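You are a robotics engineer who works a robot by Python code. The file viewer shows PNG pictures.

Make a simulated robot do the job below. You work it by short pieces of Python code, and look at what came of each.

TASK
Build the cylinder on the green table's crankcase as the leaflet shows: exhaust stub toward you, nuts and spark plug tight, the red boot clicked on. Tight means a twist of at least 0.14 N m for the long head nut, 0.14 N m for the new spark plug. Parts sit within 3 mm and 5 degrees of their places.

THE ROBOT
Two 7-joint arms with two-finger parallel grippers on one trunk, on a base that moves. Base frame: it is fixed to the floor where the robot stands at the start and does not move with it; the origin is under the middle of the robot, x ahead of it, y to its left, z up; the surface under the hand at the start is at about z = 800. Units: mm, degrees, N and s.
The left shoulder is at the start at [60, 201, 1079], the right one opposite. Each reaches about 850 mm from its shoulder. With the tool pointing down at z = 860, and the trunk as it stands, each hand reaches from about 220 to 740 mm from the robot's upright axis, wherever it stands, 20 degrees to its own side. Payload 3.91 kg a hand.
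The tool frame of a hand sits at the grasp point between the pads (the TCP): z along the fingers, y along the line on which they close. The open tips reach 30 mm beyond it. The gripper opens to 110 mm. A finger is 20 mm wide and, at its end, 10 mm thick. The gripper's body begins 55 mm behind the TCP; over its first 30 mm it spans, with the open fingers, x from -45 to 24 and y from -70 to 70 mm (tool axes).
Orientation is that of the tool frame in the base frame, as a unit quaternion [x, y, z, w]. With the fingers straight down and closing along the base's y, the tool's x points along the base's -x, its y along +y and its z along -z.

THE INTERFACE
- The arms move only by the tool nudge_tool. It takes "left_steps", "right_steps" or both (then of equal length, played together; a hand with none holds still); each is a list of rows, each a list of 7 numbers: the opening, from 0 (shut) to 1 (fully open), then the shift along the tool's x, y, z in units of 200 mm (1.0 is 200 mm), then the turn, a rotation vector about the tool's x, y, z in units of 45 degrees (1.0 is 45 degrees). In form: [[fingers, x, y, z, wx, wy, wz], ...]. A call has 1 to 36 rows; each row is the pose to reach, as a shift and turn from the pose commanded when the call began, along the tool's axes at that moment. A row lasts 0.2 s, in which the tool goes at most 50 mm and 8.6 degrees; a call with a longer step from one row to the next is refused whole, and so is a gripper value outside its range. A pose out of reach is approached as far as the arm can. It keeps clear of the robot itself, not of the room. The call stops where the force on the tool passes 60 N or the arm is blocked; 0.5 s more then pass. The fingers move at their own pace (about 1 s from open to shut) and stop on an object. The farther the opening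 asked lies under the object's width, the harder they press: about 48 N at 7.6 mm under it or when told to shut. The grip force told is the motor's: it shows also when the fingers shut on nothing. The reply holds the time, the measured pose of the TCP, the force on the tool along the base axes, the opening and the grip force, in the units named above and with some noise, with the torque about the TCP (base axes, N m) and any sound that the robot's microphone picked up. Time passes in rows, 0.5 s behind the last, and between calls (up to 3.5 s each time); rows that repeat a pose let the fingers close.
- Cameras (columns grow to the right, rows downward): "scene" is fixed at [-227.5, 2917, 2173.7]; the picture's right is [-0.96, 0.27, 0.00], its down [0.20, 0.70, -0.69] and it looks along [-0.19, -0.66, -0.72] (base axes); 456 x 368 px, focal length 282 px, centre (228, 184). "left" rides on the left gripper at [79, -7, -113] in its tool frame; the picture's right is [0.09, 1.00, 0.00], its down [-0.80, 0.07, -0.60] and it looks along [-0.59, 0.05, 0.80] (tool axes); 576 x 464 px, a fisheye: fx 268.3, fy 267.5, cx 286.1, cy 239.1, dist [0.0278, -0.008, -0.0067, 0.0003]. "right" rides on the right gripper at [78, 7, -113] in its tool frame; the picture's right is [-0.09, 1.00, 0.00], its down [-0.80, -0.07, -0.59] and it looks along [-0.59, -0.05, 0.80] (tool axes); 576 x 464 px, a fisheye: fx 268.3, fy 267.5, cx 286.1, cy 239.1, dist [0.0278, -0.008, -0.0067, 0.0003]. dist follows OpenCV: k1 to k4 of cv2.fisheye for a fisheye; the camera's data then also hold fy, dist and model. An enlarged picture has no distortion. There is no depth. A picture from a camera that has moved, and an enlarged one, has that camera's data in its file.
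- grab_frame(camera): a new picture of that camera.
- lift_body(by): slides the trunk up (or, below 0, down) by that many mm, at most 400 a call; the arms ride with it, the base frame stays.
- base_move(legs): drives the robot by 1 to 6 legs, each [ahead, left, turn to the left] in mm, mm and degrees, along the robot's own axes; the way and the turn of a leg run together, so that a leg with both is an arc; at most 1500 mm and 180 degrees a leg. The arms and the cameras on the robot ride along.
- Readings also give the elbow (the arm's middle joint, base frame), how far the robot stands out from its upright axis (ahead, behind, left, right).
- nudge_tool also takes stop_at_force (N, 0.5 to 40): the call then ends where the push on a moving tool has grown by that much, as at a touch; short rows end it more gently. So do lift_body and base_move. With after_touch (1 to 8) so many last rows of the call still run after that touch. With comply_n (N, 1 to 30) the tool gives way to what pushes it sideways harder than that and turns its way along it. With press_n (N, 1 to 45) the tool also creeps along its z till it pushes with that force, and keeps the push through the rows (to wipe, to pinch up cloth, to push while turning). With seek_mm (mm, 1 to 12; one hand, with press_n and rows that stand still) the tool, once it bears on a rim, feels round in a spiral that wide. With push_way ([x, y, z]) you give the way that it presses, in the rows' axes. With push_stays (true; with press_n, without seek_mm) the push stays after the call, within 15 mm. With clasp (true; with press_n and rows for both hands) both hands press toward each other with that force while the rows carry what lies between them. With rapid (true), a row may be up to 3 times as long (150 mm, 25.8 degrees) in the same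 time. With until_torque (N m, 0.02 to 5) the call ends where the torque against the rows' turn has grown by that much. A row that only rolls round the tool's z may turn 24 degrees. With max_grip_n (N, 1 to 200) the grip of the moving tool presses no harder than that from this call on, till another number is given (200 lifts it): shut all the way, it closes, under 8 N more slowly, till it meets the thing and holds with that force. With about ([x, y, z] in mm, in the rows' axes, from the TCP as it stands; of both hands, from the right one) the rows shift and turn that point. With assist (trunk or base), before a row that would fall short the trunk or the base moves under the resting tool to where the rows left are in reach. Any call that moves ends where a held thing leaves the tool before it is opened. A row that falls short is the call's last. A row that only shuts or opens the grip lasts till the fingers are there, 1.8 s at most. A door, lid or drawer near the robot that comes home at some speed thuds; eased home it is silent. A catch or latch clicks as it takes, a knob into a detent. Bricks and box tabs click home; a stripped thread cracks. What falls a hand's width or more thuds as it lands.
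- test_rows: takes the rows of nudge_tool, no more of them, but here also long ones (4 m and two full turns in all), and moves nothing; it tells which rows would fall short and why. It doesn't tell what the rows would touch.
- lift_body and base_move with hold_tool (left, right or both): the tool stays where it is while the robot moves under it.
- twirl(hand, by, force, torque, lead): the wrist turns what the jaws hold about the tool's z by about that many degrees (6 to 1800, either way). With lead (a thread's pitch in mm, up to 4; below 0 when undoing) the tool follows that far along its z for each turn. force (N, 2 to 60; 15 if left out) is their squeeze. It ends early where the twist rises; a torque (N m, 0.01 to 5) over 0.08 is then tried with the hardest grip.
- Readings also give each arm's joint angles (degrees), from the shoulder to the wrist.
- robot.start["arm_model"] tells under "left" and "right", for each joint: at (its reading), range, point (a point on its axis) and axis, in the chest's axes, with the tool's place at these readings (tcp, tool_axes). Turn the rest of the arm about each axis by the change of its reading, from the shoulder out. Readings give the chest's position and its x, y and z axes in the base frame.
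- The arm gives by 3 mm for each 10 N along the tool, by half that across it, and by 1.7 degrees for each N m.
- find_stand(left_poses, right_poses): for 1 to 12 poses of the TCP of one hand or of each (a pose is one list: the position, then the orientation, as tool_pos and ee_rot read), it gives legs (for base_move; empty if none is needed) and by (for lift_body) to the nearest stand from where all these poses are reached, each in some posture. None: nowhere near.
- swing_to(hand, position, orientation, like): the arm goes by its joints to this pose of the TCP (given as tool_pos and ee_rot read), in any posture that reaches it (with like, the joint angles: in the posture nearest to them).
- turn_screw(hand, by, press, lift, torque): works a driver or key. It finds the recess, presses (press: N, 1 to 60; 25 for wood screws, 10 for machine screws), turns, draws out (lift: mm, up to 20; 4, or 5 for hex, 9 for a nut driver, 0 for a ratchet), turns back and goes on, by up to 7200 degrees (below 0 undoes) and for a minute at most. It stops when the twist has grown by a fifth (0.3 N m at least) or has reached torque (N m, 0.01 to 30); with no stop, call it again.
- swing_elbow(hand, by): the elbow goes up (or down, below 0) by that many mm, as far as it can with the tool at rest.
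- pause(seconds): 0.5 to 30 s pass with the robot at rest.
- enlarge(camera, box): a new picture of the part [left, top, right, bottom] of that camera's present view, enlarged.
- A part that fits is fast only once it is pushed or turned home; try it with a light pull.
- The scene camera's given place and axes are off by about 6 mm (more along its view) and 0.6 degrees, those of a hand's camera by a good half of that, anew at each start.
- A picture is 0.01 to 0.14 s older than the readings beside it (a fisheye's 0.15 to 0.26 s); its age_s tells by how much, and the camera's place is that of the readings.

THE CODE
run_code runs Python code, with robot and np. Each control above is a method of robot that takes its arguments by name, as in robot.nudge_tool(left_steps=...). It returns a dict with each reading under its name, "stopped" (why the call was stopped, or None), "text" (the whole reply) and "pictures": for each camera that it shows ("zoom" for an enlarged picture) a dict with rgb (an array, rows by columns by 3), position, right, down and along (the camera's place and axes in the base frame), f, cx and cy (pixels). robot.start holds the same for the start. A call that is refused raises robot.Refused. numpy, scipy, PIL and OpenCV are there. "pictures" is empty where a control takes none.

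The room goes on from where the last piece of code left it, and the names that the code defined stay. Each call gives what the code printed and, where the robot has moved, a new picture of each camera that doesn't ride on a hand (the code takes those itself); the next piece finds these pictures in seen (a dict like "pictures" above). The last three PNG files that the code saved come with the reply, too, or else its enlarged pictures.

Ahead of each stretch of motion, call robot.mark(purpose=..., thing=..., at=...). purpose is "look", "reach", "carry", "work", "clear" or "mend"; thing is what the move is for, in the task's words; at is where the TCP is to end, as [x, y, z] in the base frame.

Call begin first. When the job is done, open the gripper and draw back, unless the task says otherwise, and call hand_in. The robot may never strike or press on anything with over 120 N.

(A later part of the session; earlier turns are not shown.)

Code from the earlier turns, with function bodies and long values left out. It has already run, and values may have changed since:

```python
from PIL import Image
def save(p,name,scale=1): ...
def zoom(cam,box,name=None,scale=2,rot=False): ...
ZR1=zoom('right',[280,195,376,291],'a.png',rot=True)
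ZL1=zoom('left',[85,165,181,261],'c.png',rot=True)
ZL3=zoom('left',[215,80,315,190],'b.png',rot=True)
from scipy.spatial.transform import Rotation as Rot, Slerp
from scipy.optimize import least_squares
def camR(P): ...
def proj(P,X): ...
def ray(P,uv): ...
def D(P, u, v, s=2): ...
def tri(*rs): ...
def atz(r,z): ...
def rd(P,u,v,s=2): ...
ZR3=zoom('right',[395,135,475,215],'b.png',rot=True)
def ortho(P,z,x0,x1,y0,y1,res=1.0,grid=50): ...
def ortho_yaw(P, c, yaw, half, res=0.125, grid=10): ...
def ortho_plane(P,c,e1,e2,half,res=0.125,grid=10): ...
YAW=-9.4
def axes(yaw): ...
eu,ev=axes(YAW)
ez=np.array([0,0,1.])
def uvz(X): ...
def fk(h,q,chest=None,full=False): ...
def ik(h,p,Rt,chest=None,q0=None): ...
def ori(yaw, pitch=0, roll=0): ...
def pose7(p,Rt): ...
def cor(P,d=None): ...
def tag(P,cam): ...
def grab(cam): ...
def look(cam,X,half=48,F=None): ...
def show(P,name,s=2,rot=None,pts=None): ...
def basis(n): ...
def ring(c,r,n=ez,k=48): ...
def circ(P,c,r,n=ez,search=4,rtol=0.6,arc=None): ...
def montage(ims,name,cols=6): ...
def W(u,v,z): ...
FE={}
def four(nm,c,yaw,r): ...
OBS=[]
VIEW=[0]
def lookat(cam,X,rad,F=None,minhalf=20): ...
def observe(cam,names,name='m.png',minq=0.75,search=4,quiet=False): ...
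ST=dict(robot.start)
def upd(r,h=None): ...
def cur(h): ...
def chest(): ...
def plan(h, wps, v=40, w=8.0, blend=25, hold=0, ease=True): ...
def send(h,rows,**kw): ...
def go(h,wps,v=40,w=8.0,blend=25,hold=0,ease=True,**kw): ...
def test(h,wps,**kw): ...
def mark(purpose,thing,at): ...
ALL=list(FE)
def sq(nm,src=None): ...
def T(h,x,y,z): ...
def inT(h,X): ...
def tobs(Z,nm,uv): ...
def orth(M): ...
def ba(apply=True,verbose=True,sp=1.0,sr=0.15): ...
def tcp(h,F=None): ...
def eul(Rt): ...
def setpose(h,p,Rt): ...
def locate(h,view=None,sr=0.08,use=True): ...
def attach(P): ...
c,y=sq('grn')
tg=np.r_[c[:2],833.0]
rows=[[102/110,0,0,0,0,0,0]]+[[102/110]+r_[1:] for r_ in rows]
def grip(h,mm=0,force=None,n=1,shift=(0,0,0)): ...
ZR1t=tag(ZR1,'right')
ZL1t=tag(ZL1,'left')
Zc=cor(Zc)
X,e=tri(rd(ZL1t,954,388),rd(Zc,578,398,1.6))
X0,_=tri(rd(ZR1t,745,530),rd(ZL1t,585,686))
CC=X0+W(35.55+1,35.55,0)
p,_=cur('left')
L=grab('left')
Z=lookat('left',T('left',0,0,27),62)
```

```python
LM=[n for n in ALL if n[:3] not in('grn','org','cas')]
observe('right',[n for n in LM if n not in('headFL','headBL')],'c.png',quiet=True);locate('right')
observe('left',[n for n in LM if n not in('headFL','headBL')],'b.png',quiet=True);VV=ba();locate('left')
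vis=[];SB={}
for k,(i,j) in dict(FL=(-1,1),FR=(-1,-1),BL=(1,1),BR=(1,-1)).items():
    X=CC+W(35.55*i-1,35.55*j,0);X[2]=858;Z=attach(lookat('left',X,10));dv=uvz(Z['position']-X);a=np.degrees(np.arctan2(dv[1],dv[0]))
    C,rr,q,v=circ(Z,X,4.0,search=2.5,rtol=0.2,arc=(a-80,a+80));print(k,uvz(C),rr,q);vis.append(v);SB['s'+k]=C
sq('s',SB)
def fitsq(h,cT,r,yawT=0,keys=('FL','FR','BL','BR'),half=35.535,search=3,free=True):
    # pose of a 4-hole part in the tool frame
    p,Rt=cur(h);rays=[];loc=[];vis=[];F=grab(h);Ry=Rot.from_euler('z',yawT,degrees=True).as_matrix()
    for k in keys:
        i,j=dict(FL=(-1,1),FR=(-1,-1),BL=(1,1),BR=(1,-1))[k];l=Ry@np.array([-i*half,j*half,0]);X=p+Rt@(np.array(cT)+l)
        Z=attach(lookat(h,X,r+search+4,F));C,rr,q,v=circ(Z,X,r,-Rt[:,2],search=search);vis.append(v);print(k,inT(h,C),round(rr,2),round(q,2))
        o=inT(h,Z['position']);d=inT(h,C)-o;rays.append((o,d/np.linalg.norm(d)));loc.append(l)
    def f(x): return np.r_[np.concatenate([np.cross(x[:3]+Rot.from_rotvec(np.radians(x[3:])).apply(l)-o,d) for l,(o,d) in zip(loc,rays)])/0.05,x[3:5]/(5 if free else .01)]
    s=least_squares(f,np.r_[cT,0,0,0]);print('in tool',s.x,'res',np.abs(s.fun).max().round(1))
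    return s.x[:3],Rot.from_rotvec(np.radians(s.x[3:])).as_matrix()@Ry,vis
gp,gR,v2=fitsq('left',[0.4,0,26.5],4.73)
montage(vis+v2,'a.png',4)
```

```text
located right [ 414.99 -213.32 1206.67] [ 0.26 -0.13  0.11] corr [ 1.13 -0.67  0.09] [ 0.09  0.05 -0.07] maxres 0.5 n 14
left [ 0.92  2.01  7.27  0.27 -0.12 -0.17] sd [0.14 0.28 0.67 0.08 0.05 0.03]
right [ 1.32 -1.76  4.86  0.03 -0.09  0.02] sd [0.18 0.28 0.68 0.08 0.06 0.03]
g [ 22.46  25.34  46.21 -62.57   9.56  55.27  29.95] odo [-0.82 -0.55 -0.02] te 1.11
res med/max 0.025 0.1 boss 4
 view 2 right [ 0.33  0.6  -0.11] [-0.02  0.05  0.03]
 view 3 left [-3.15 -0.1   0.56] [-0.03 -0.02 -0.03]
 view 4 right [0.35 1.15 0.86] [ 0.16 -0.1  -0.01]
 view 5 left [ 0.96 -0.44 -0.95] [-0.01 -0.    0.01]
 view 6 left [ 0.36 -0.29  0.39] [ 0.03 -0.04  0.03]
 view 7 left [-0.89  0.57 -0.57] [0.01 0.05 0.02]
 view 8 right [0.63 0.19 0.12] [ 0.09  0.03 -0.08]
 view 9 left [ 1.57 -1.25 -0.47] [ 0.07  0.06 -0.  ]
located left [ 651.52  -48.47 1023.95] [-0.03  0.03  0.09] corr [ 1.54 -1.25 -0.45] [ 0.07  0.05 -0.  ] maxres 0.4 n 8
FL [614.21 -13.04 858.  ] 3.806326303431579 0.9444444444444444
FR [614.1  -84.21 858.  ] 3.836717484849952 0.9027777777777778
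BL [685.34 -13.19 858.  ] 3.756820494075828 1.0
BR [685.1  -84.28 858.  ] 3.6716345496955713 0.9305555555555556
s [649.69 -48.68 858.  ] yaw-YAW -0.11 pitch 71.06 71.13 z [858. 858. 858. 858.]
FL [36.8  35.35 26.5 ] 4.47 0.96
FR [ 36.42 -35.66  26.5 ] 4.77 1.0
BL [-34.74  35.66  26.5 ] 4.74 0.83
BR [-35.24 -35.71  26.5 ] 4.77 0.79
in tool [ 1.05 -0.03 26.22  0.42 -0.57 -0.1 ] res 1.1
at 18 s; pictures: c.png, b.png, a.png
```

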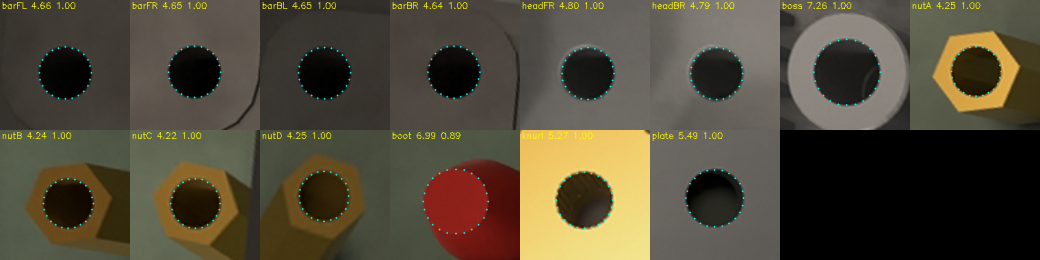

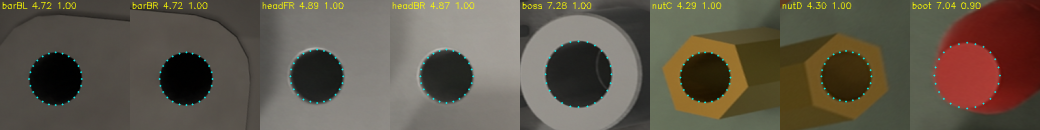

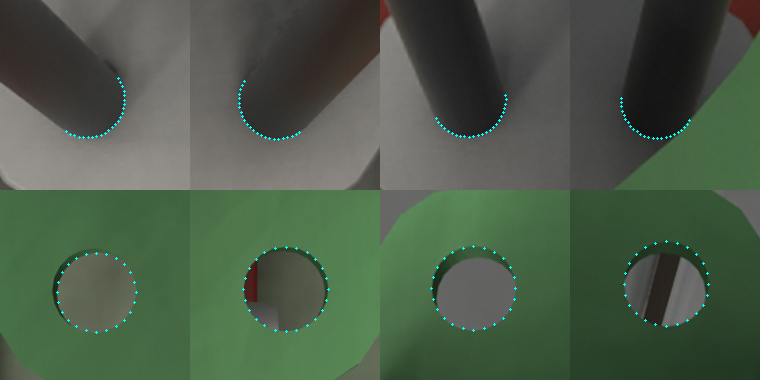

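```python
CC=W(649.8,-48.7,858);CY=YAW-0.11
def loc(h,names=None,name='m.png',**kw):
    observe(h,[n for n in (names or LM) if n not in('headFL','headBL')],name,quiet=True);return locate(h,**kw)
r=go('left',[(W(650.4,-48.7,1003),ori(CY),None)],v=10)
loc('left')
Z=attach(lookat('left',T('left',0,0,27),62))
studs=np.array([CC+Rot.from_euler('z',CY,degrees=True).apply([i*35.535,j*35.535,0]) for i,j in((-1,1),(-1,-1),(1,1),(1,-1))])
show(Z,'m.png',1.6,pts=np.vstack([ring(s_+[0,0,114.3],3,k=8) for s_ in studs]));
```

```text
t 19.3 stopped: None ["left joints allow a turn about the tool's z of: [230.0, -160.0]"]
  left uvz [ 649.06  -49.25 1000.9 ] yaw-YAW,pitch,roll [ 0.11 -0.01  0.11] F [-0.41  0.64 -0.2 ] M [-0.02  0.01 -0.02] w 92.9 14.2 q [-26.6, 58.1, 9.3, 61.2, -25.9, 74.1, 42.1] elbow [ 426.  151. 1291.]
located left [ 649.6   -47.84 1001.26] [-0.01  0.01  0.14] corr [-0.34  1.17  0.53] [ 0.05  0.08 -0.07] maxres 0.4 n 7
at 19 s; pictures: scene, m.png
```

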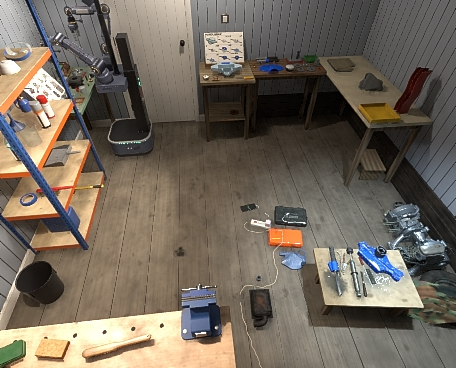

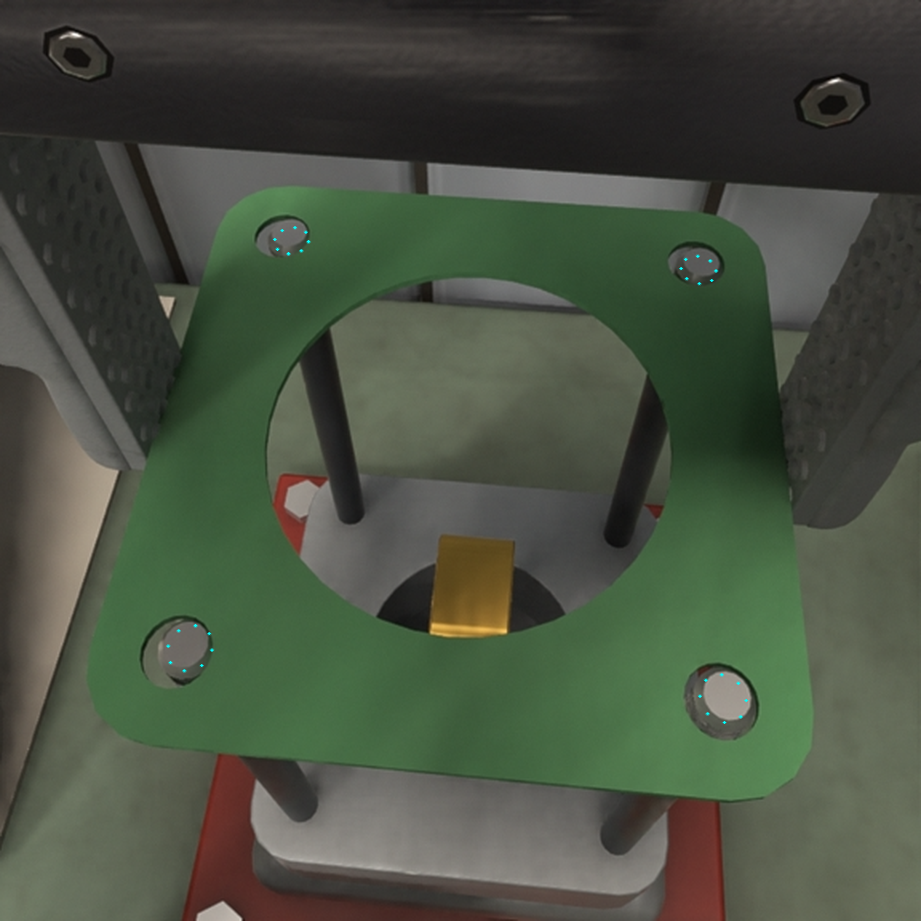

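```python
mark('carry','green gasket',W(650.4,-48.7,889.5))
r=go('left',[(W(650.3,-48.6,999),None,None),(W(650.3,-48.6,890),None,None)],v=5,blend=0,stop_at_force=4)
show(grab('left'),'a.png',1.5)
```

```text
t 22.3 stopped: stopped in row 13 (left hand): the force on the tool changed by as much as was asked; the commanded pose now lies on the row's line, as far along as the tool got ["left joints allow a turn about the tool's z of: [230.0, -170.0]", "stopped in row 13 (left hand): the force on the tool changed by as much as was asked; the commanded pose now lies on the row's line, as far along as the tool got"]
  left uvz [649.21 -50.75 950.9 ] yaw-YAW,pitch,roll [ 0.11 -0.01  0.11] F [-0.21 -0.54 -0.9 ] M [-0.02  0.03 -0.02] w 92.9 15.1 q [-25.5, 61.4, 8.1, 64.1, -26.6, 67.7, 42.9] elbow [ 434.  147. 1278.]
at 22 s; pictures: scene, a.png
```

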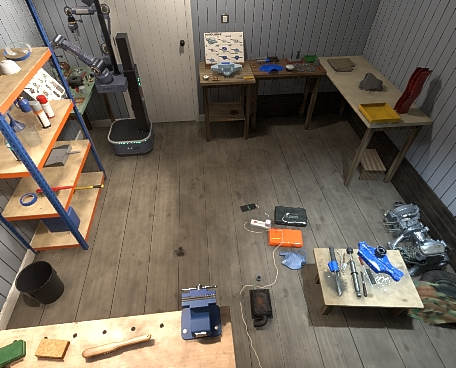

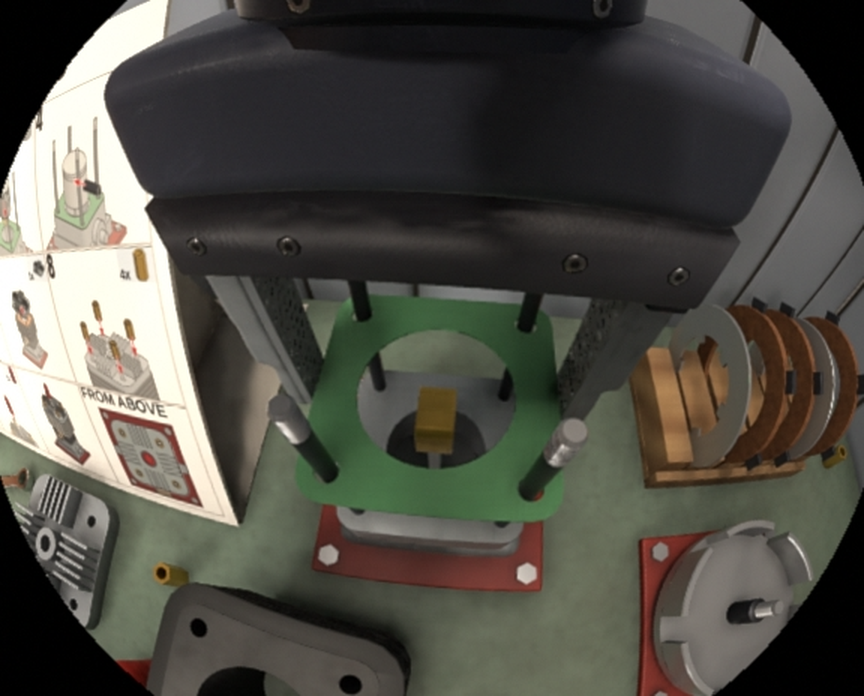

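```python
loc('left')
Z=attach(lookat('left',T('left',0,0,27),62));show(Z,'a.png',1.6)
Zrod=attach(lookat('left',W(650,-48.7,905),28));show(Zrod,'b.png',1.5)
loc('right')
Zrr=attach(lookat('right',W(650,-48.7,925),70));show(Zrr,'m.png',1.5);
```

```text
located left [649.71 -48.83 951.39] [-0.02  0.    0.07] corr [0.04 1.21 0.04] [-0.01  0.03  0.03] maxres 0.3 n 5
located right [ 414.42 -212.36 1206.7 ] [ 0.26 -0.11  0.1 ] corr [0.52 0.38 0.1 ] [ 0.07  0.04 -0.08] maxres 0.5 n 14
at 22 s; pictures: a.png, b.png, m.png
```

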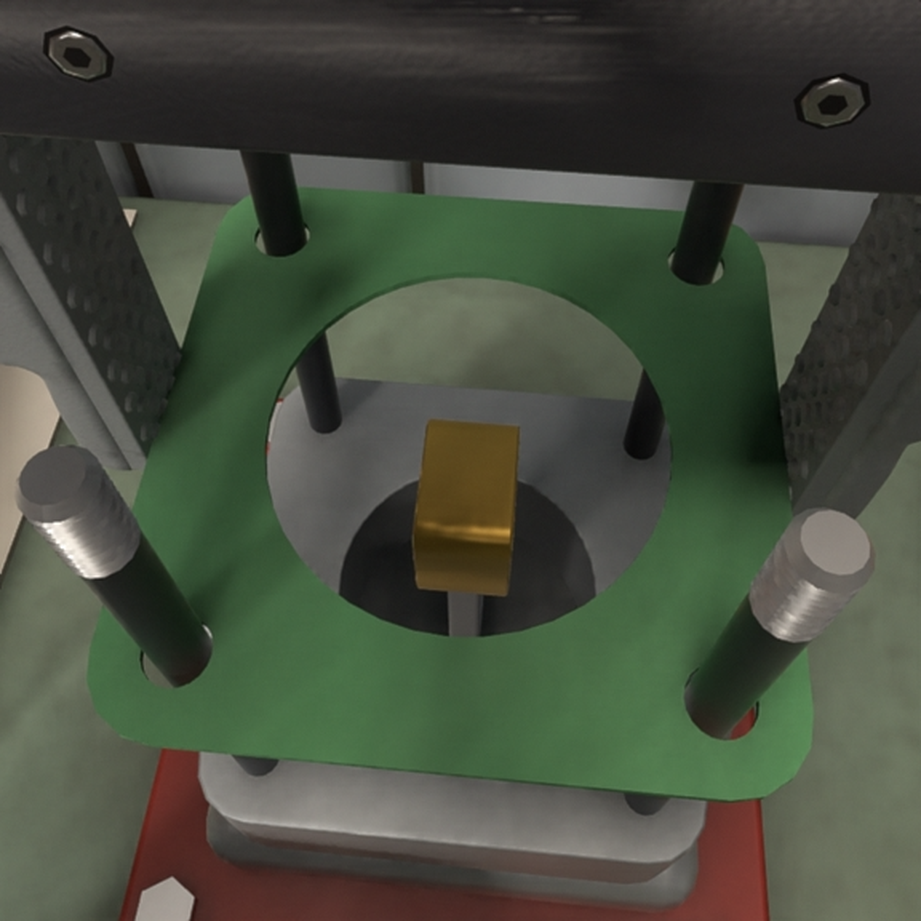

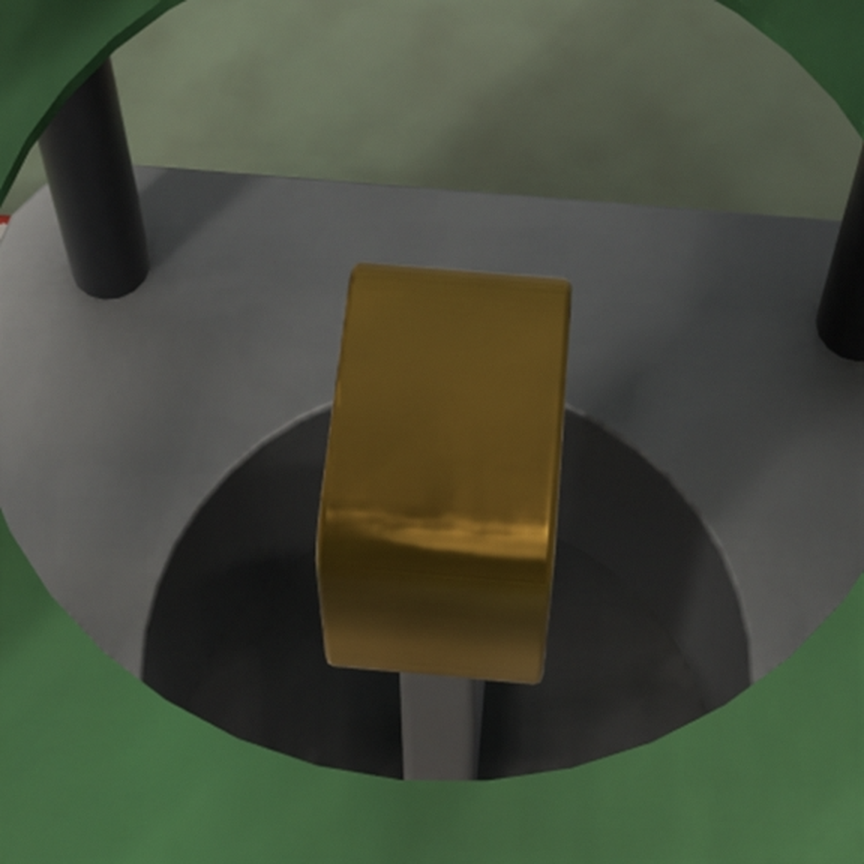

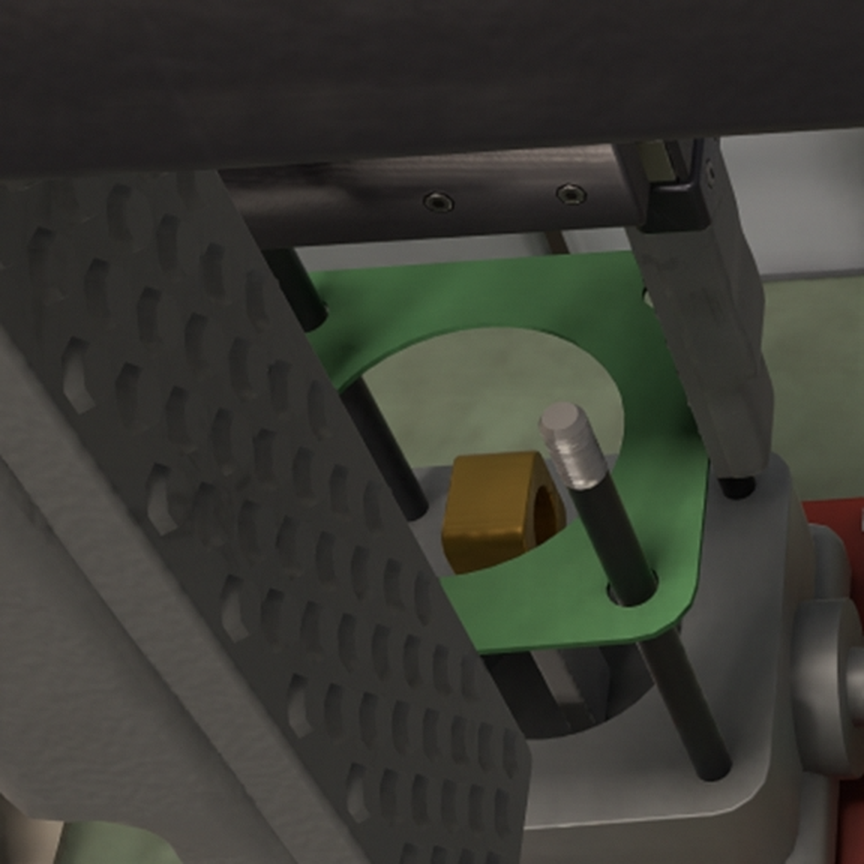

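```python
r=go('left',[(W(650.3,-48.7,945),None,None),(W(650.8,-48.7,890),None,None)],v=5,blend=0,stop_at_force=6)
loc('left')
show(grab('left'),'m.png',1.5);
```

```text
t 25.6 stopped: None ["left joints allow a turn about the tool's z of: [230.0, -170.0]"]
  left uvz [650.82 -50.69 890.2 ] yaw-YAW,pitch,roll [ 0.11 -0.01  0.11] F [ 0.3   0.05 -1.1 ] M [-0.04  0.02  0.  ] w 92.9 14.2 q [-24.3, 66.8, 6.5, 65.2, -27.6, 60.8, 43.5] elbow [ 449.  136. 1249.]
located left [651.34 -49.33 890.66] [-0.04 -0.06  0.07] corr [-0.11  1.57  0.73] [0.06 0.01 0.05] maxres 0.6 n 3
at 26 s; pictures: scene, m.png
```

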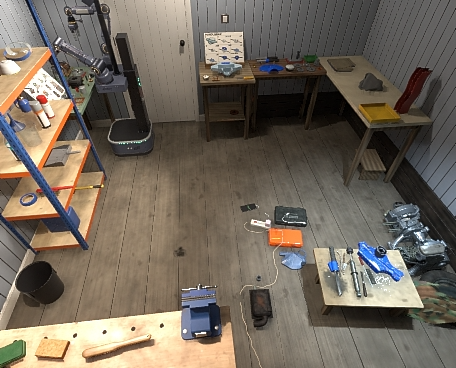

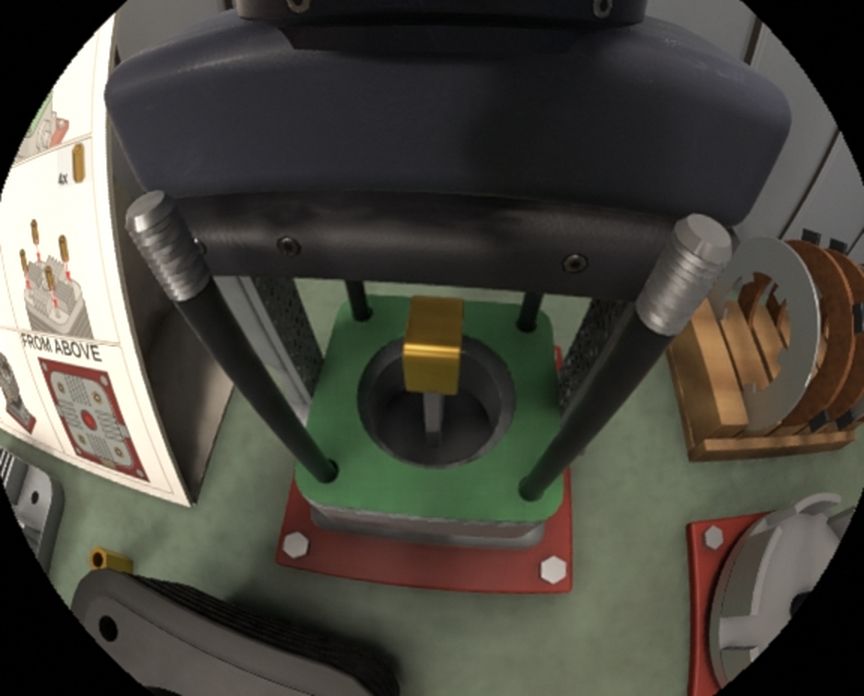

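```python
loc('right')
Zp=attach(lookat('right',W(414,140,825),48));show(Zp,'m.png',1.6)
ZR3t=tag(ZR3,'right');ZL3t=tag(ZL3,'left')
for z in (848,851,854):
    out=[]
    for Z in (Zp,ZL3t):
        C,rr,q,v=circ(Z,W(414,140,z),27.5,search=5,rtol=1.5);out+= [uvz(C),round(rr,2),q]
    print(out)
C,rr,q,v=circ(Zp,W(414,140,798.1),28,search=4,rtol=1,arc=(-160,-20));print(uvz(C),rr,q)
for n in ['nutA','nutB','boot']: print(n,uvz(FE[n][0]))
Zc=cor(Zc)
C,rr,q,v=circ(Zc,W(650,-48.7-8.5,903),7.4,n=-ev,search=6,rtol=0.6);print('rod eye',uvz(C),rr,q);Image.fromarray(v).save('a.png')
```

```text
located right [ 414.48 -212.39 1206.73] [ 0.26 -0.11  0.1 ] corr [0.51 0.33 0.14] [ 0.07  0.03 -0.08] maxres 0.5 n 14
[array([411.77, 144.49, 848.  ]), np.float64(28.75), 0.9861111111111112, array([411.75, 140.43, 848.  ]), np.float64(28.77), 0.9444444444444444]
[array([411.3 , 142.25, 851.  ]), np.float64(28.56), 0.9861111111111112, array([411.2 , 140.64, 851.  ]), np.float64(28.57), 0.9444444444444444]
[array([410.83, 140.  , 854.  ]), np.float64(28.38), 0.9861111111111112, array([410.66, 140.85, 854.  ]), np.float64(28.37), 0.9444444444444444]
[411.26 141.95 798.1 ] 28.666184891048665 0.5833333333333334
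nutA [392.71   5.6  823.  ]
nutB [413.48 212.42 823.  ]
boot [470.2  124.19 842.84]
rod eye [656.14 -57.2  896.7 ] 7.41429661606341 0.4583333333333333
at 26 s; pictures: m.png, a.png
```

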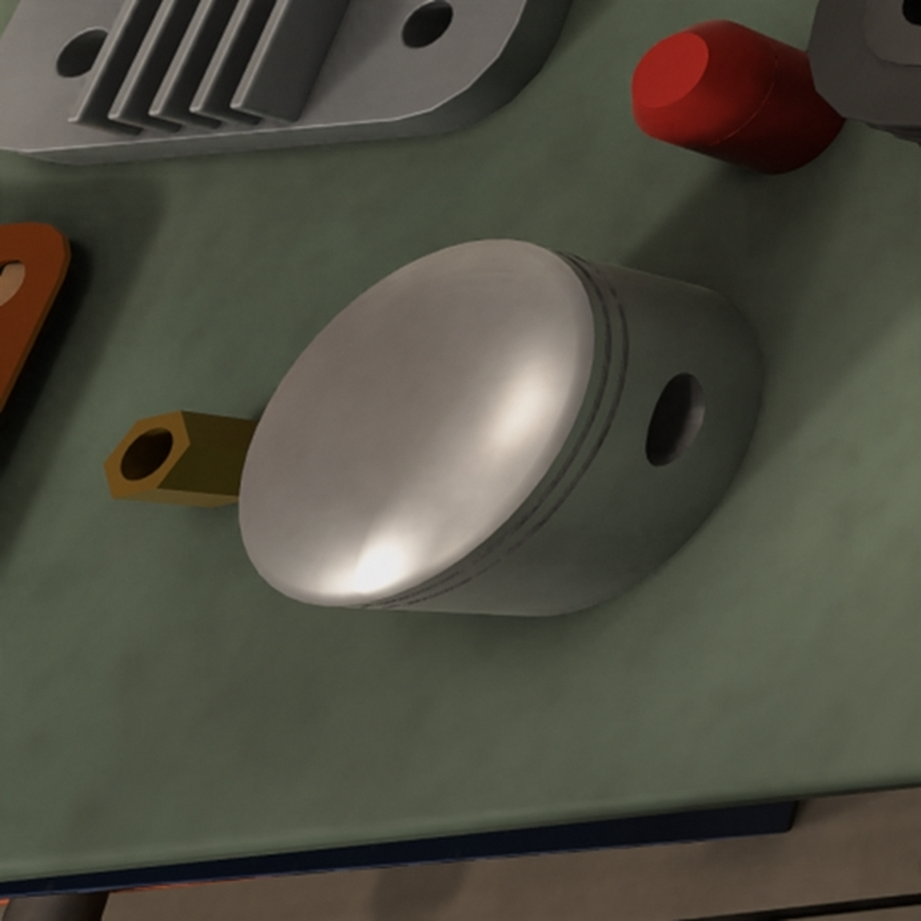

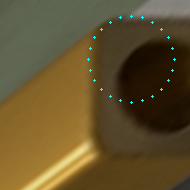

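```python
def cyl(r_,c,rad):
    o,d=r_;a=d[:2]@d[:2];b=(o-c)[:2]@d[:2];cc=(o-c)[:2]@(o-c)[:2]-rad**2;t=(-b-np.sqrt(b*b-a*cc))/a;return o+t*d
PC=W(410.9,140.8,799)
for Z,uv,s in((Zp,(676,419),1.6),(ZR3t,(840,616),2)):
    X=cyl(rd(Z,*uv,s),PC,28.0);d=uvz(X-PC);print(d,np.degrees(np.arctan2(d[0],-d[1])))
C,rr,q,v=circ(Zc,W(650,-48.7-8.5,893),7.4,n=-ev,search=4,rtol=0.6);print('rod eye',uvz(C),rr,q)
CC=W(649.5,-48.7,859)
mark('clear','green gasket',W(650,-49,1020))
r=grip('left',104)
p,_=cur('left')
r=go('left',[(p+[0,0,132],None,90)],v=30)
loc('left');Z=attach(lookat('left',CC+[0,0,30],75));show(Z,'m.png',1.5);
```

```text
[ -0.37 -28.    25.84] -0.7621751785171496
[ -0.3  -28.    24.27] -0.6136113067041307
rod eye [651.57 -57.2  891.07] 7.959917112070553 0.5694444444444444
t 26.3 stopped: None ["left joints allow a turn about the tool's z of: [230.0, -170.0]"]
  left uvz [650.95 -50.26 890.4 ] yaw-YAW,pitch,roll [ 0.11 -0.02  0.23] F [ 0.3   0.05 -0.2 ] M [0.03 0.   0.  ] w 104.4 0.1 q [-24.2, 66.8, 6.6, 65.2, -27.6, 60.9, 43.4] elbow [ 450.  137. 1247.]
t 28.3 stopped: None ["left joints allow a turn about the tool's z of: [230.0, -160.0]"]
  left uvz [ 651.21  -50.01 1019.6 ] yaw-YAW,pitch,roll [-0.47  0.22  0.13] F [-0.77 -0.23  0.5 ] M [-0.01  0.02 -0.03] w 91.3 0.0 q [-27.9, 57.1, 8.0, 59.0, -24.5, 76.6, 40.5] elbow [ 420.  150. 1297.]
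located left [ 651.69  -48.71 1020.83] [-0.47  0.34  0.12] corr [-0.65  1.54  0.34] [0.05 0.07 0.11] maxres 0.5 n 7
at 28 s; pictures: scene, m.png
```

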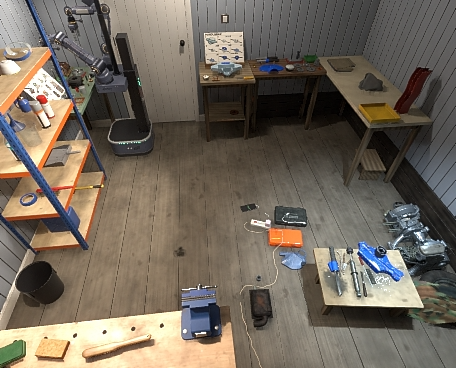

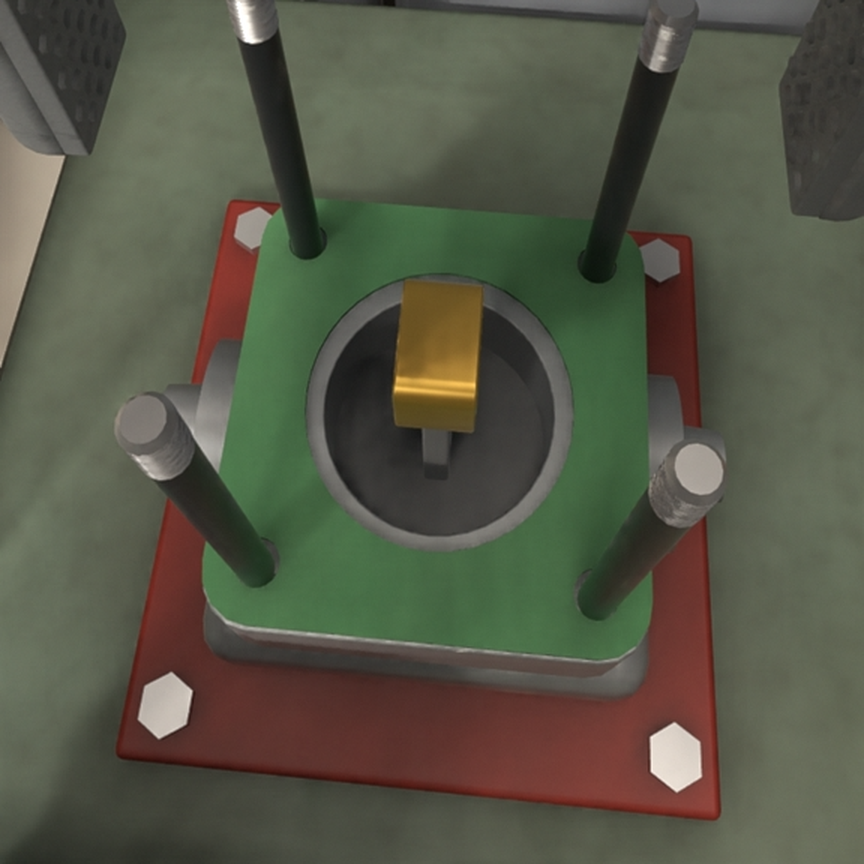

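```python
four('stud',CC+[0,0,114],CY,3.1)
SN=['studFL','studFR','studBL','studBR']
OBS[:]=[o for o in OBS if o['view']!=VIEW[0]]
observe('left',[n for n in LM if n not in('headFL','headBL')]+SN,'a.png',quiet=True,search=2.5);vl=VIEW[0]
observe('right',[n for n in LM if n not in('headFL','headBL')]+['studFR'],'b.png',quiet=True,search=2.5);vr=VIEW[0]
VV=ba(sp=0.9,sr=0.07);locate('left',vl);locate('right',vr)
for n in('bar','head','org','stud'): sq(n)
for n in ['boss','nutA','nutB','nutC','nutD','boot']: print(n,uvz(FE[n][0]))
Zrr=attach(lookat('right',W(650,-48.7,895),25))
Zl=attach(lookat('left',W(650,-48.7,900),25))
Image.fromarray(np.hstack([ortho_plane(Zrr,W(649.5,-48.7-7.6,893),ez,eu,25,0.1,5),ortho_yaw(Zl,W(649.5,-48.7,905),CY,25,0.1,5)])).save('c.png')
```

```text
left [ 0.92  2.1   7.23  0.31 -0.11 -0.17] sd [0.08 0.24 0.66 0.05 0.03 0.03]
right [ 1.31 -1.67  4.83  0.06 -0.09  0.06] sd [0.12 0.24 0.67 0.05 0.04 0.03]
g [ 22.6   25.27  46.07 -62.76   9.56  55.29  29.95] odo [-0.58 -0.15 -0.02] te 1.19
res med/max 0.027 0.14 nutD 3
 view 9 left [ 1.6  -1.76 -0.64] [ 0.04 -0.01  0.  ]
 view 10 left [-0.25  0.64  0.32] [ 0.03  0.03 -0.07]
 view 11 left [ 0.12  0.61 -0.21] [-0.03  0.    0.01]
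 view 12 right [ 0.38 -0.15  0.16] [ 0.03  0.02 -0.05]
 view 13 left [-0.02  0.84  0.53] [0.03 0.01 0.02]
 view 14 right [ 0.36 -0.2   0.19] [ 0.03  0.01 -0.05]
 view 16 left [-0.52  0.99  0.16] [0.03 0.04 0.11]
 view 17 right [ 0.29 -0.11  0.19] [ 0.03  0.01 -0.05]
located left [ 651.81  -49.26 1020.65] [-0.47  0.38  0.1 ] corr [-0.53  1.    0.16] [0.03 0.04 0.11] maxres 0.3 n 11
located right [ 414.29 -212.84 1206.79] [ 0.29 -0.1   0.05] corr [ 0.31 -0.12  0.2 ] [ 0.03  0.01 -0.05] maxres 0.4 n 15
bar [499.47  12.84 883.55] yaw-YAW -5.39 pitch 70.97 70.96 z [883.54 883.55 883.56 883.56]
head [528.21 235.84 812.17] yaw-YAW -0.13 pitch 71.01 70.97 z [812.17 812.16 812.17 812.18]
org [413.44 304.97 809.02] yaw-YAW -0.13 pitch 70.95 70.97 z [809.03 809.03 809.02 809.  ]
stud [649.51 -49.22 974.98] yaw-YAW -0.1 pitch 70.94 70.92 z [974.98 974.98 974.98 974.98]
boss [528.28 235.78 824.55]
nutA [392.63   5.07 822.57]
nutB [413.41 212.05 822.55]
nutC [550.5  114.37 822.53]
nutD [ 655.77 -410.26  822.56]
boot [470.17 123.76 842.34]
at 28 s; pictures: a.png, b.png, c.png
```

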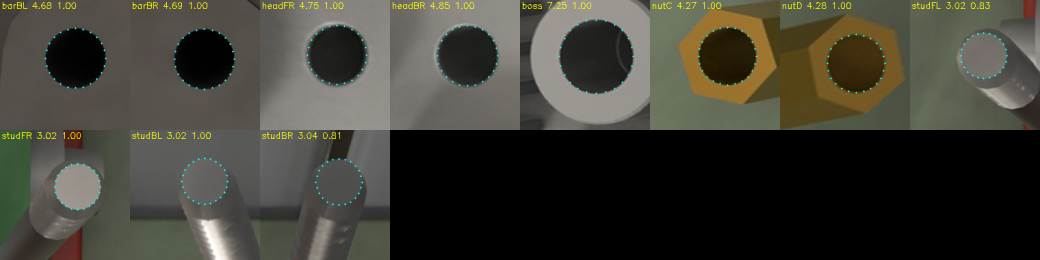

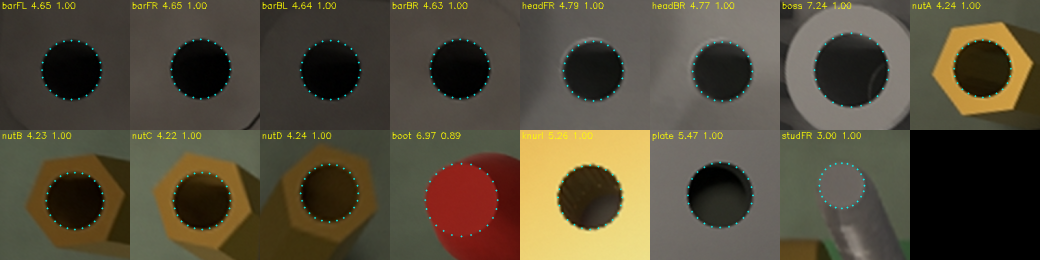

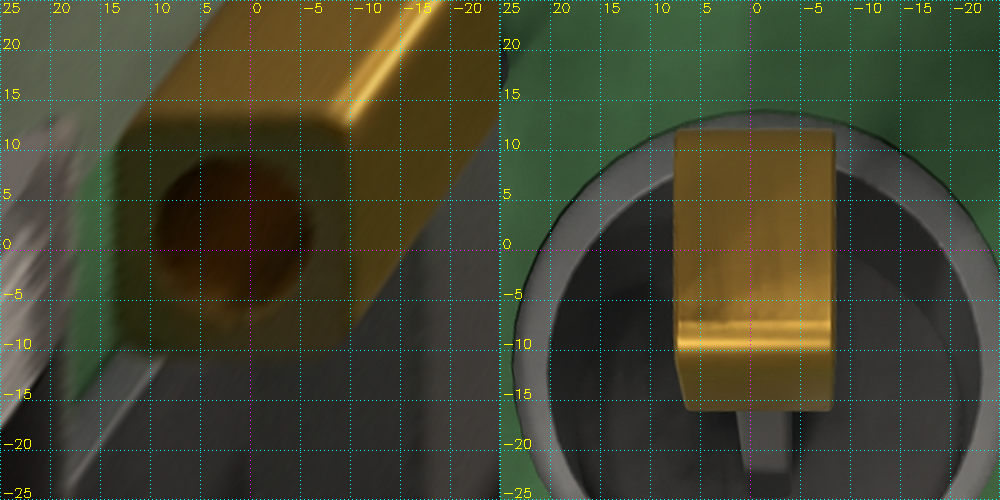

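```python
CC=W(649.5,-49.2,858.55);CY=YAW-0.11;PC=W(410.8,140.35,798.55);LM+=SN
mark('reach','piston',W(410.8,140.4,862))
wps=[(W(430,128,965),ori(YAW-0.7),80),(W(410.8,140.4,896),None,78)]
test('left',wps)
r=go('left',wps,blend=35)
loc('left')
Z=attach(lookat('left',PC+[0,0,54],40));C,rr,q,v=circ(Z,PC+[0,0,54.2],28.4,search=3);print(uvz(C),rr,q)
show(grab('left'),'m.png',1.2);
```

```text
11 rows: every row is in reach
t 31.6 stopped: None ["left joints allow a turn about the tool's z of: [250.0, -220.0]"]
  left uvz [411.13 137.7  897.6 ] yaw-YAW,pitch,roll [-0.47 -0.55 -0.28] F [0.02 0.51 0.3 ] M [-0.01  0.06  0.  ] w 80.4 0.1 q [-18.4, 28.7, -1.0, 134.0, -39.1, 29.7, 53.1] elbow [ 321.  264. 1376.]
located left [410.96 137.53 899.56] [-0.5  -0.35 -0.35] corr [-0.26  0.02 -0.58] [-0.1   0.04 -0.01] maxres 0.9 n 6
[410.8  140.44 852.75] 28.45106058858353 0.9027777777777778
at 32 s; pictures: scene, m.png
```

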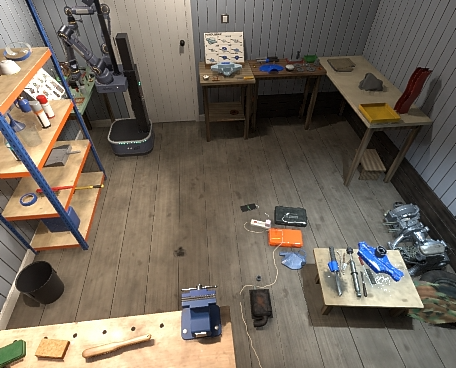

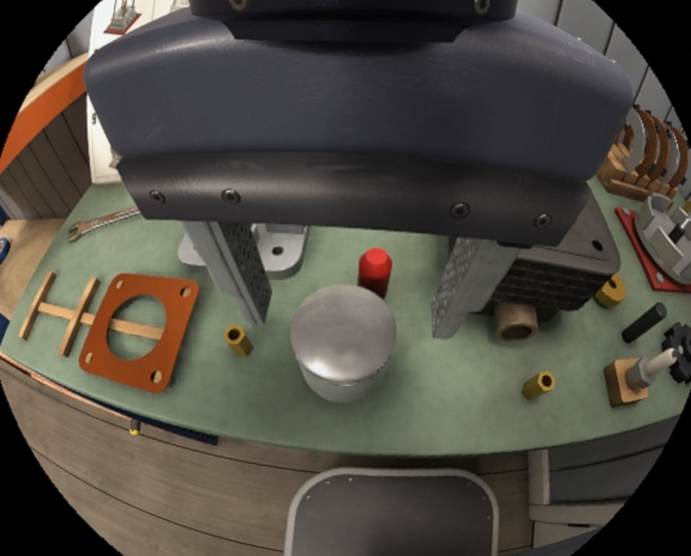

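```python
loc('left')
r=go('left',[(W(410.8,140.4,860),ori(YAW-0.7),76)],v=18)
loc('left')
```

```text
located left [410.96 137.53 899.56] [-0.5  -0.35 -0.35] corr [-0.26  0.02 -0.58] [-0.1   0.04 -0.01] maxres 0.9 n 6
t 32.8 stopped: None ["left joints allow a turn about the tool's z of: [260.0, -220.0]"]
  left uvz [409.38 140.95 855.3 ] yaw-YAW,pitch,roll [-0.58 -0.02  0.23] F [-0.59 -0.1  -0.1 ] M [ 0.   -0.02  0.  ] w 77.3 0.1 q [-22.3, 37.7, -9.2, 134.9, -47.6, 19.0, 60.7] elbow [ 360.  229. 1360.]
located left [409.53 141.11 857.47] [-0.57  0.03  0.1 ] corr [-0.57 -1.95  0.29] [0.01 0.03 0.05] maxres 0.3 n 3
at 33 s; pictures: scene, m.png
```

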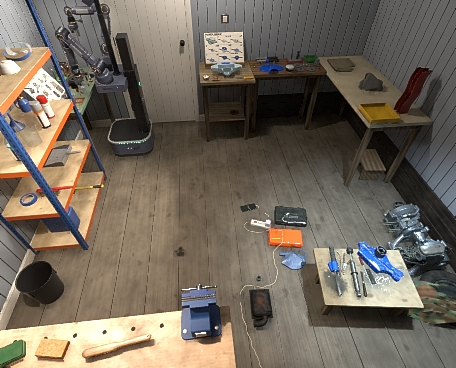

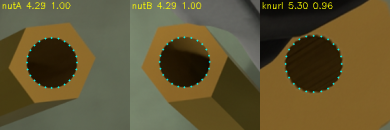

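```python
r=grip('left',0,30,n=1,shift=W(1.2,-0.6,0))
if ST['left_finger_force']<10: r=grip('left',0,30)
```

```text
t 34.1 stopped: None ["left joints allow a turn about the tool's z of: [260.0, -220.0]"]
  left uvz [410.29 139.69 858.4 ] yaw-YAW,pitch,roll [-0.58 -0.02  0.23] F [-0.41  0.64  1.1 ] M [ 0.   -0.07 -0.01] w 56.8 28.6 q [-22.3, 37.6, -8.9, 134.5, -47.3, 19.5, 60.6] elbow [ 358.  232. 1358.]
at 34 s; pictures: scene
```

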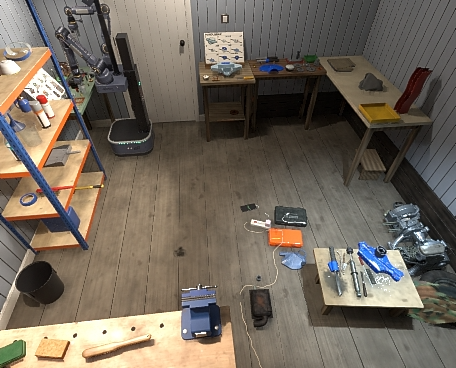

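```python
p,Rt=loc('left');pistT=inT('left',PC);print(pistT)
mark('carry','piston',W(649.5,-49.2,931))
r=go('left',[(p+[0,0,120],None,None),(W(560,40,1060),ori(CY),None),(W(649.5,-49.2,1062),None,None),(W(649.5,-49.2,982),None,None)],blend=30)
loc('left');loc('right')
Z=attach(lookat('left',T('left',0,0,30),62));show(Z,'a.png',1.3)
C,rr,q,v=circ(Z,T('left',*(pistT-[0,0,54.2])),28.4,search=3);print('top',uvz(C),inT('left',C),rr,q)
Zp=attach(lookat('right',T('left',0,0,50),50));show(Zp,'m.png',1.5);
```

```text
located left [411.22 140.75 857.94] [-0.59  0.11  0.14] corr [ 0.35  0.56 -0.3 ] [ 0.02 -0.03 -0.1 ] maxres 0.7 n 3
[ 0.53 -0.55 59.39]
t 37.8 stopped: None ["left joints allow a turn about the tool's z of: [230.0, -170.0]"]
  left uvz [647.94 -51.67 982.7 ] yaw-YAW,pitch,roll [-0.12 -0.02  0.23] F [-1.07  0.33 -2.3 ] M [-0.    0.02  0.03] w 56.8 28.4 q [-26.8, 58.9, 8.1, 62.8, -25.4, 71.4, 42.3] elbow [ 427.  147. 1287.]
located left [647.84 -50.1  982.61] [-0.05  0.07  0.07] corr [ 0.3   0.27 -1.19] [ 0.04 -0.01  0.07] maxres 0.3 n 10
located right [ 414.21 -212.93 1206.76] [ 0.28 -0.08  0.06] corr [ 0.23 -0.21  0.17] [ 0.03 -0.   -0.05] maxres 0.7 n 15
top [647.46 -50.05 977.42] [0.39 0.05 5.19] 28.372731909879715 0.7361111111111112
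at 38 s; pictures: scene, a.png, m.png
```

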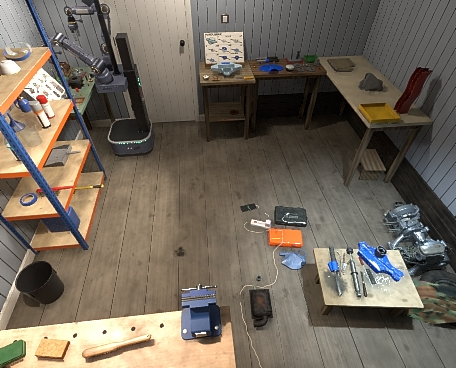

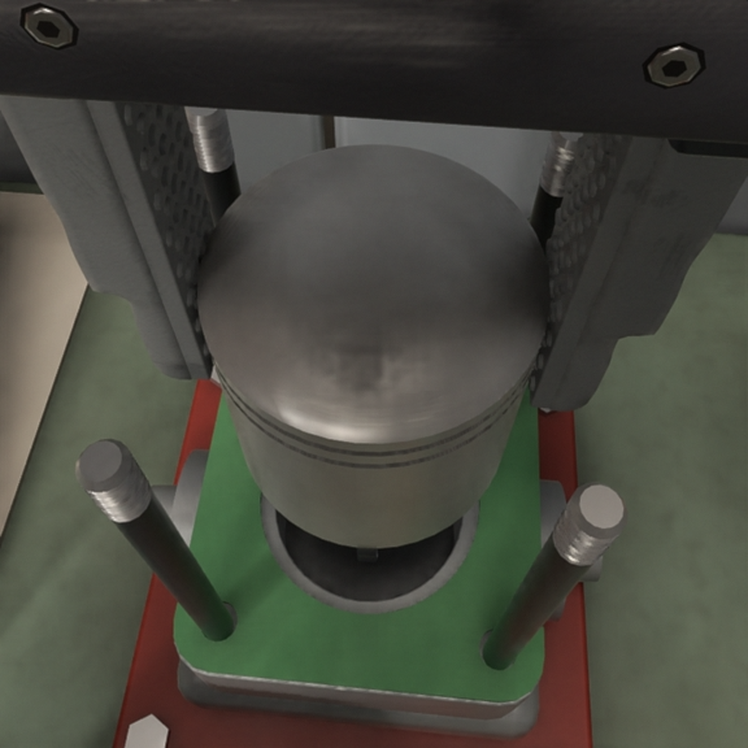

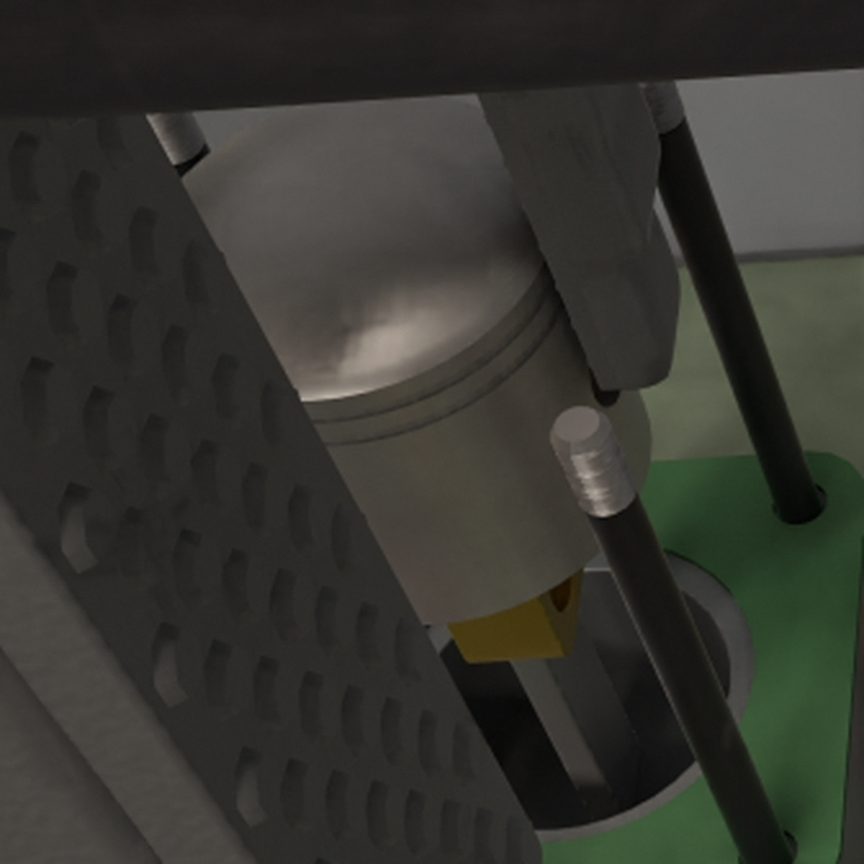

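```python
r=go('left',[(W(650.0,-49.2,974),ori(CY),None),(W(650.2,-49.2,926),None,None)],v=3.5,blend=0,stop_at_force=5)
loc('left');loc('right')
Zp=attach(lookat('right',T('left',0,0,50),50));show(Zp,'m.png',1.2);
```

```text
t 39.8 stopped: stopped in row 8 (left hand): the force on the tool changed by as much as was asked; the commanded pose now lies on the row's line, as far along as the tool got ["left joints allow a turn about the tool's z of: [230.0, -170.0]", "stopped in row 8 (left hand): the force on the tool changed by as much as was asked; the commanded pose now lies on the row's line, as far along as the tool got"]
  left uvz [650.84 -46.53 967.1 ] yaw-YAW,pitch,roll [-0.12 -0.02  0.23] F [ 0.34 -0.25 -0.5 ] M [-0.01 -0.02  0.01] w 56.8 27.8 q [-26.1, 59.9, 7.6, 63.5, -25.6, 69.5, 42.0] elbow [ 430.  146. 1285.]
located left [650.66 -46.82 967.96] [-0.05  0.04  0.04] corr [-0.06  0.25  0.34] [0.02 0.12 0.  ] maxres 0.5 n 8
located right [ 414.64 -212.96 1206.33] [ 0.28 -0.11  0.05] corr [ 0.58 -0.24 -0.24] [ 0.03  0.02 -0.05] maxres 0.6 n 15
at 40 s; pictures: scene, m.png
```

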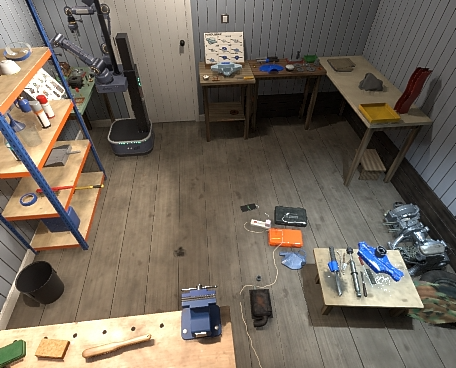

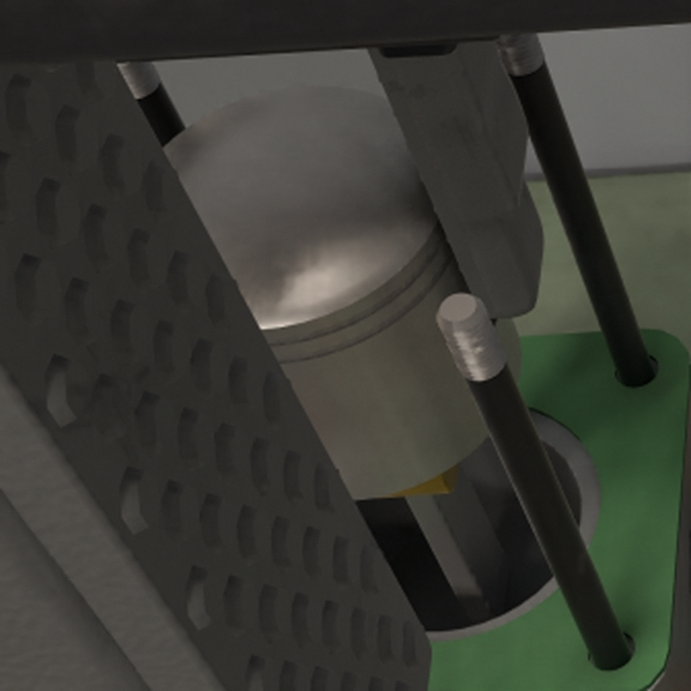

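```python
r=go('left',[(W(650.0,-49.2,968.5),None,None),(W(650.0,-49.2,964),None,None),(W(650.2,-49.2,926),None,None)],v=2.5,blend=0,stop_at_force=5)
loc('left');loc('right')
Zp=attach(lookat('right',T('left',0,0,50),50));show(Zp,'m.png',1.2);
```

```text
t 44.2 stopped: stopped in row 19 (left hand): the force on the tool changed by as much as was asked; the commanded pose now lies on the row's line, as far along as the tool got ["left joints allow a turn about the tool's z of: [230.0, -170.0]", "stopped in row 19 (left hand): the force on the tool changed by as much as was asked; the commanded pose now lies on the row's line, as far along as the tool got"]
  left uvz [649.8  -51.26 930.4 ] yaw-YAW,pitch,roll [-0.12 -0.03  0.34] F [0.18 1.96 0.2 ] M [0.03 0.01 0.04] w 56.8 28.0 q [-25.7, 63.1, 6.6, 64.8, -26.1, 65.0, 42.8] elbow [ 440.  139. 1269.]
located left [649.83 -49.83 929.98] [-0.01  0.1   0.17] corr [-0.98 -0.66  0.32] [-0.02 -0.    0.  ] maxres 0.3 n 5
located right [ 414.35 -212.73 1206.68] [ 0.29 -0.1   0.04] corr [ 0.42 -0.28  0.09] [ 0.03  0.02 -0.05] maxres 0.3 n 15
at 44 s; pictures: scene, m.png
```

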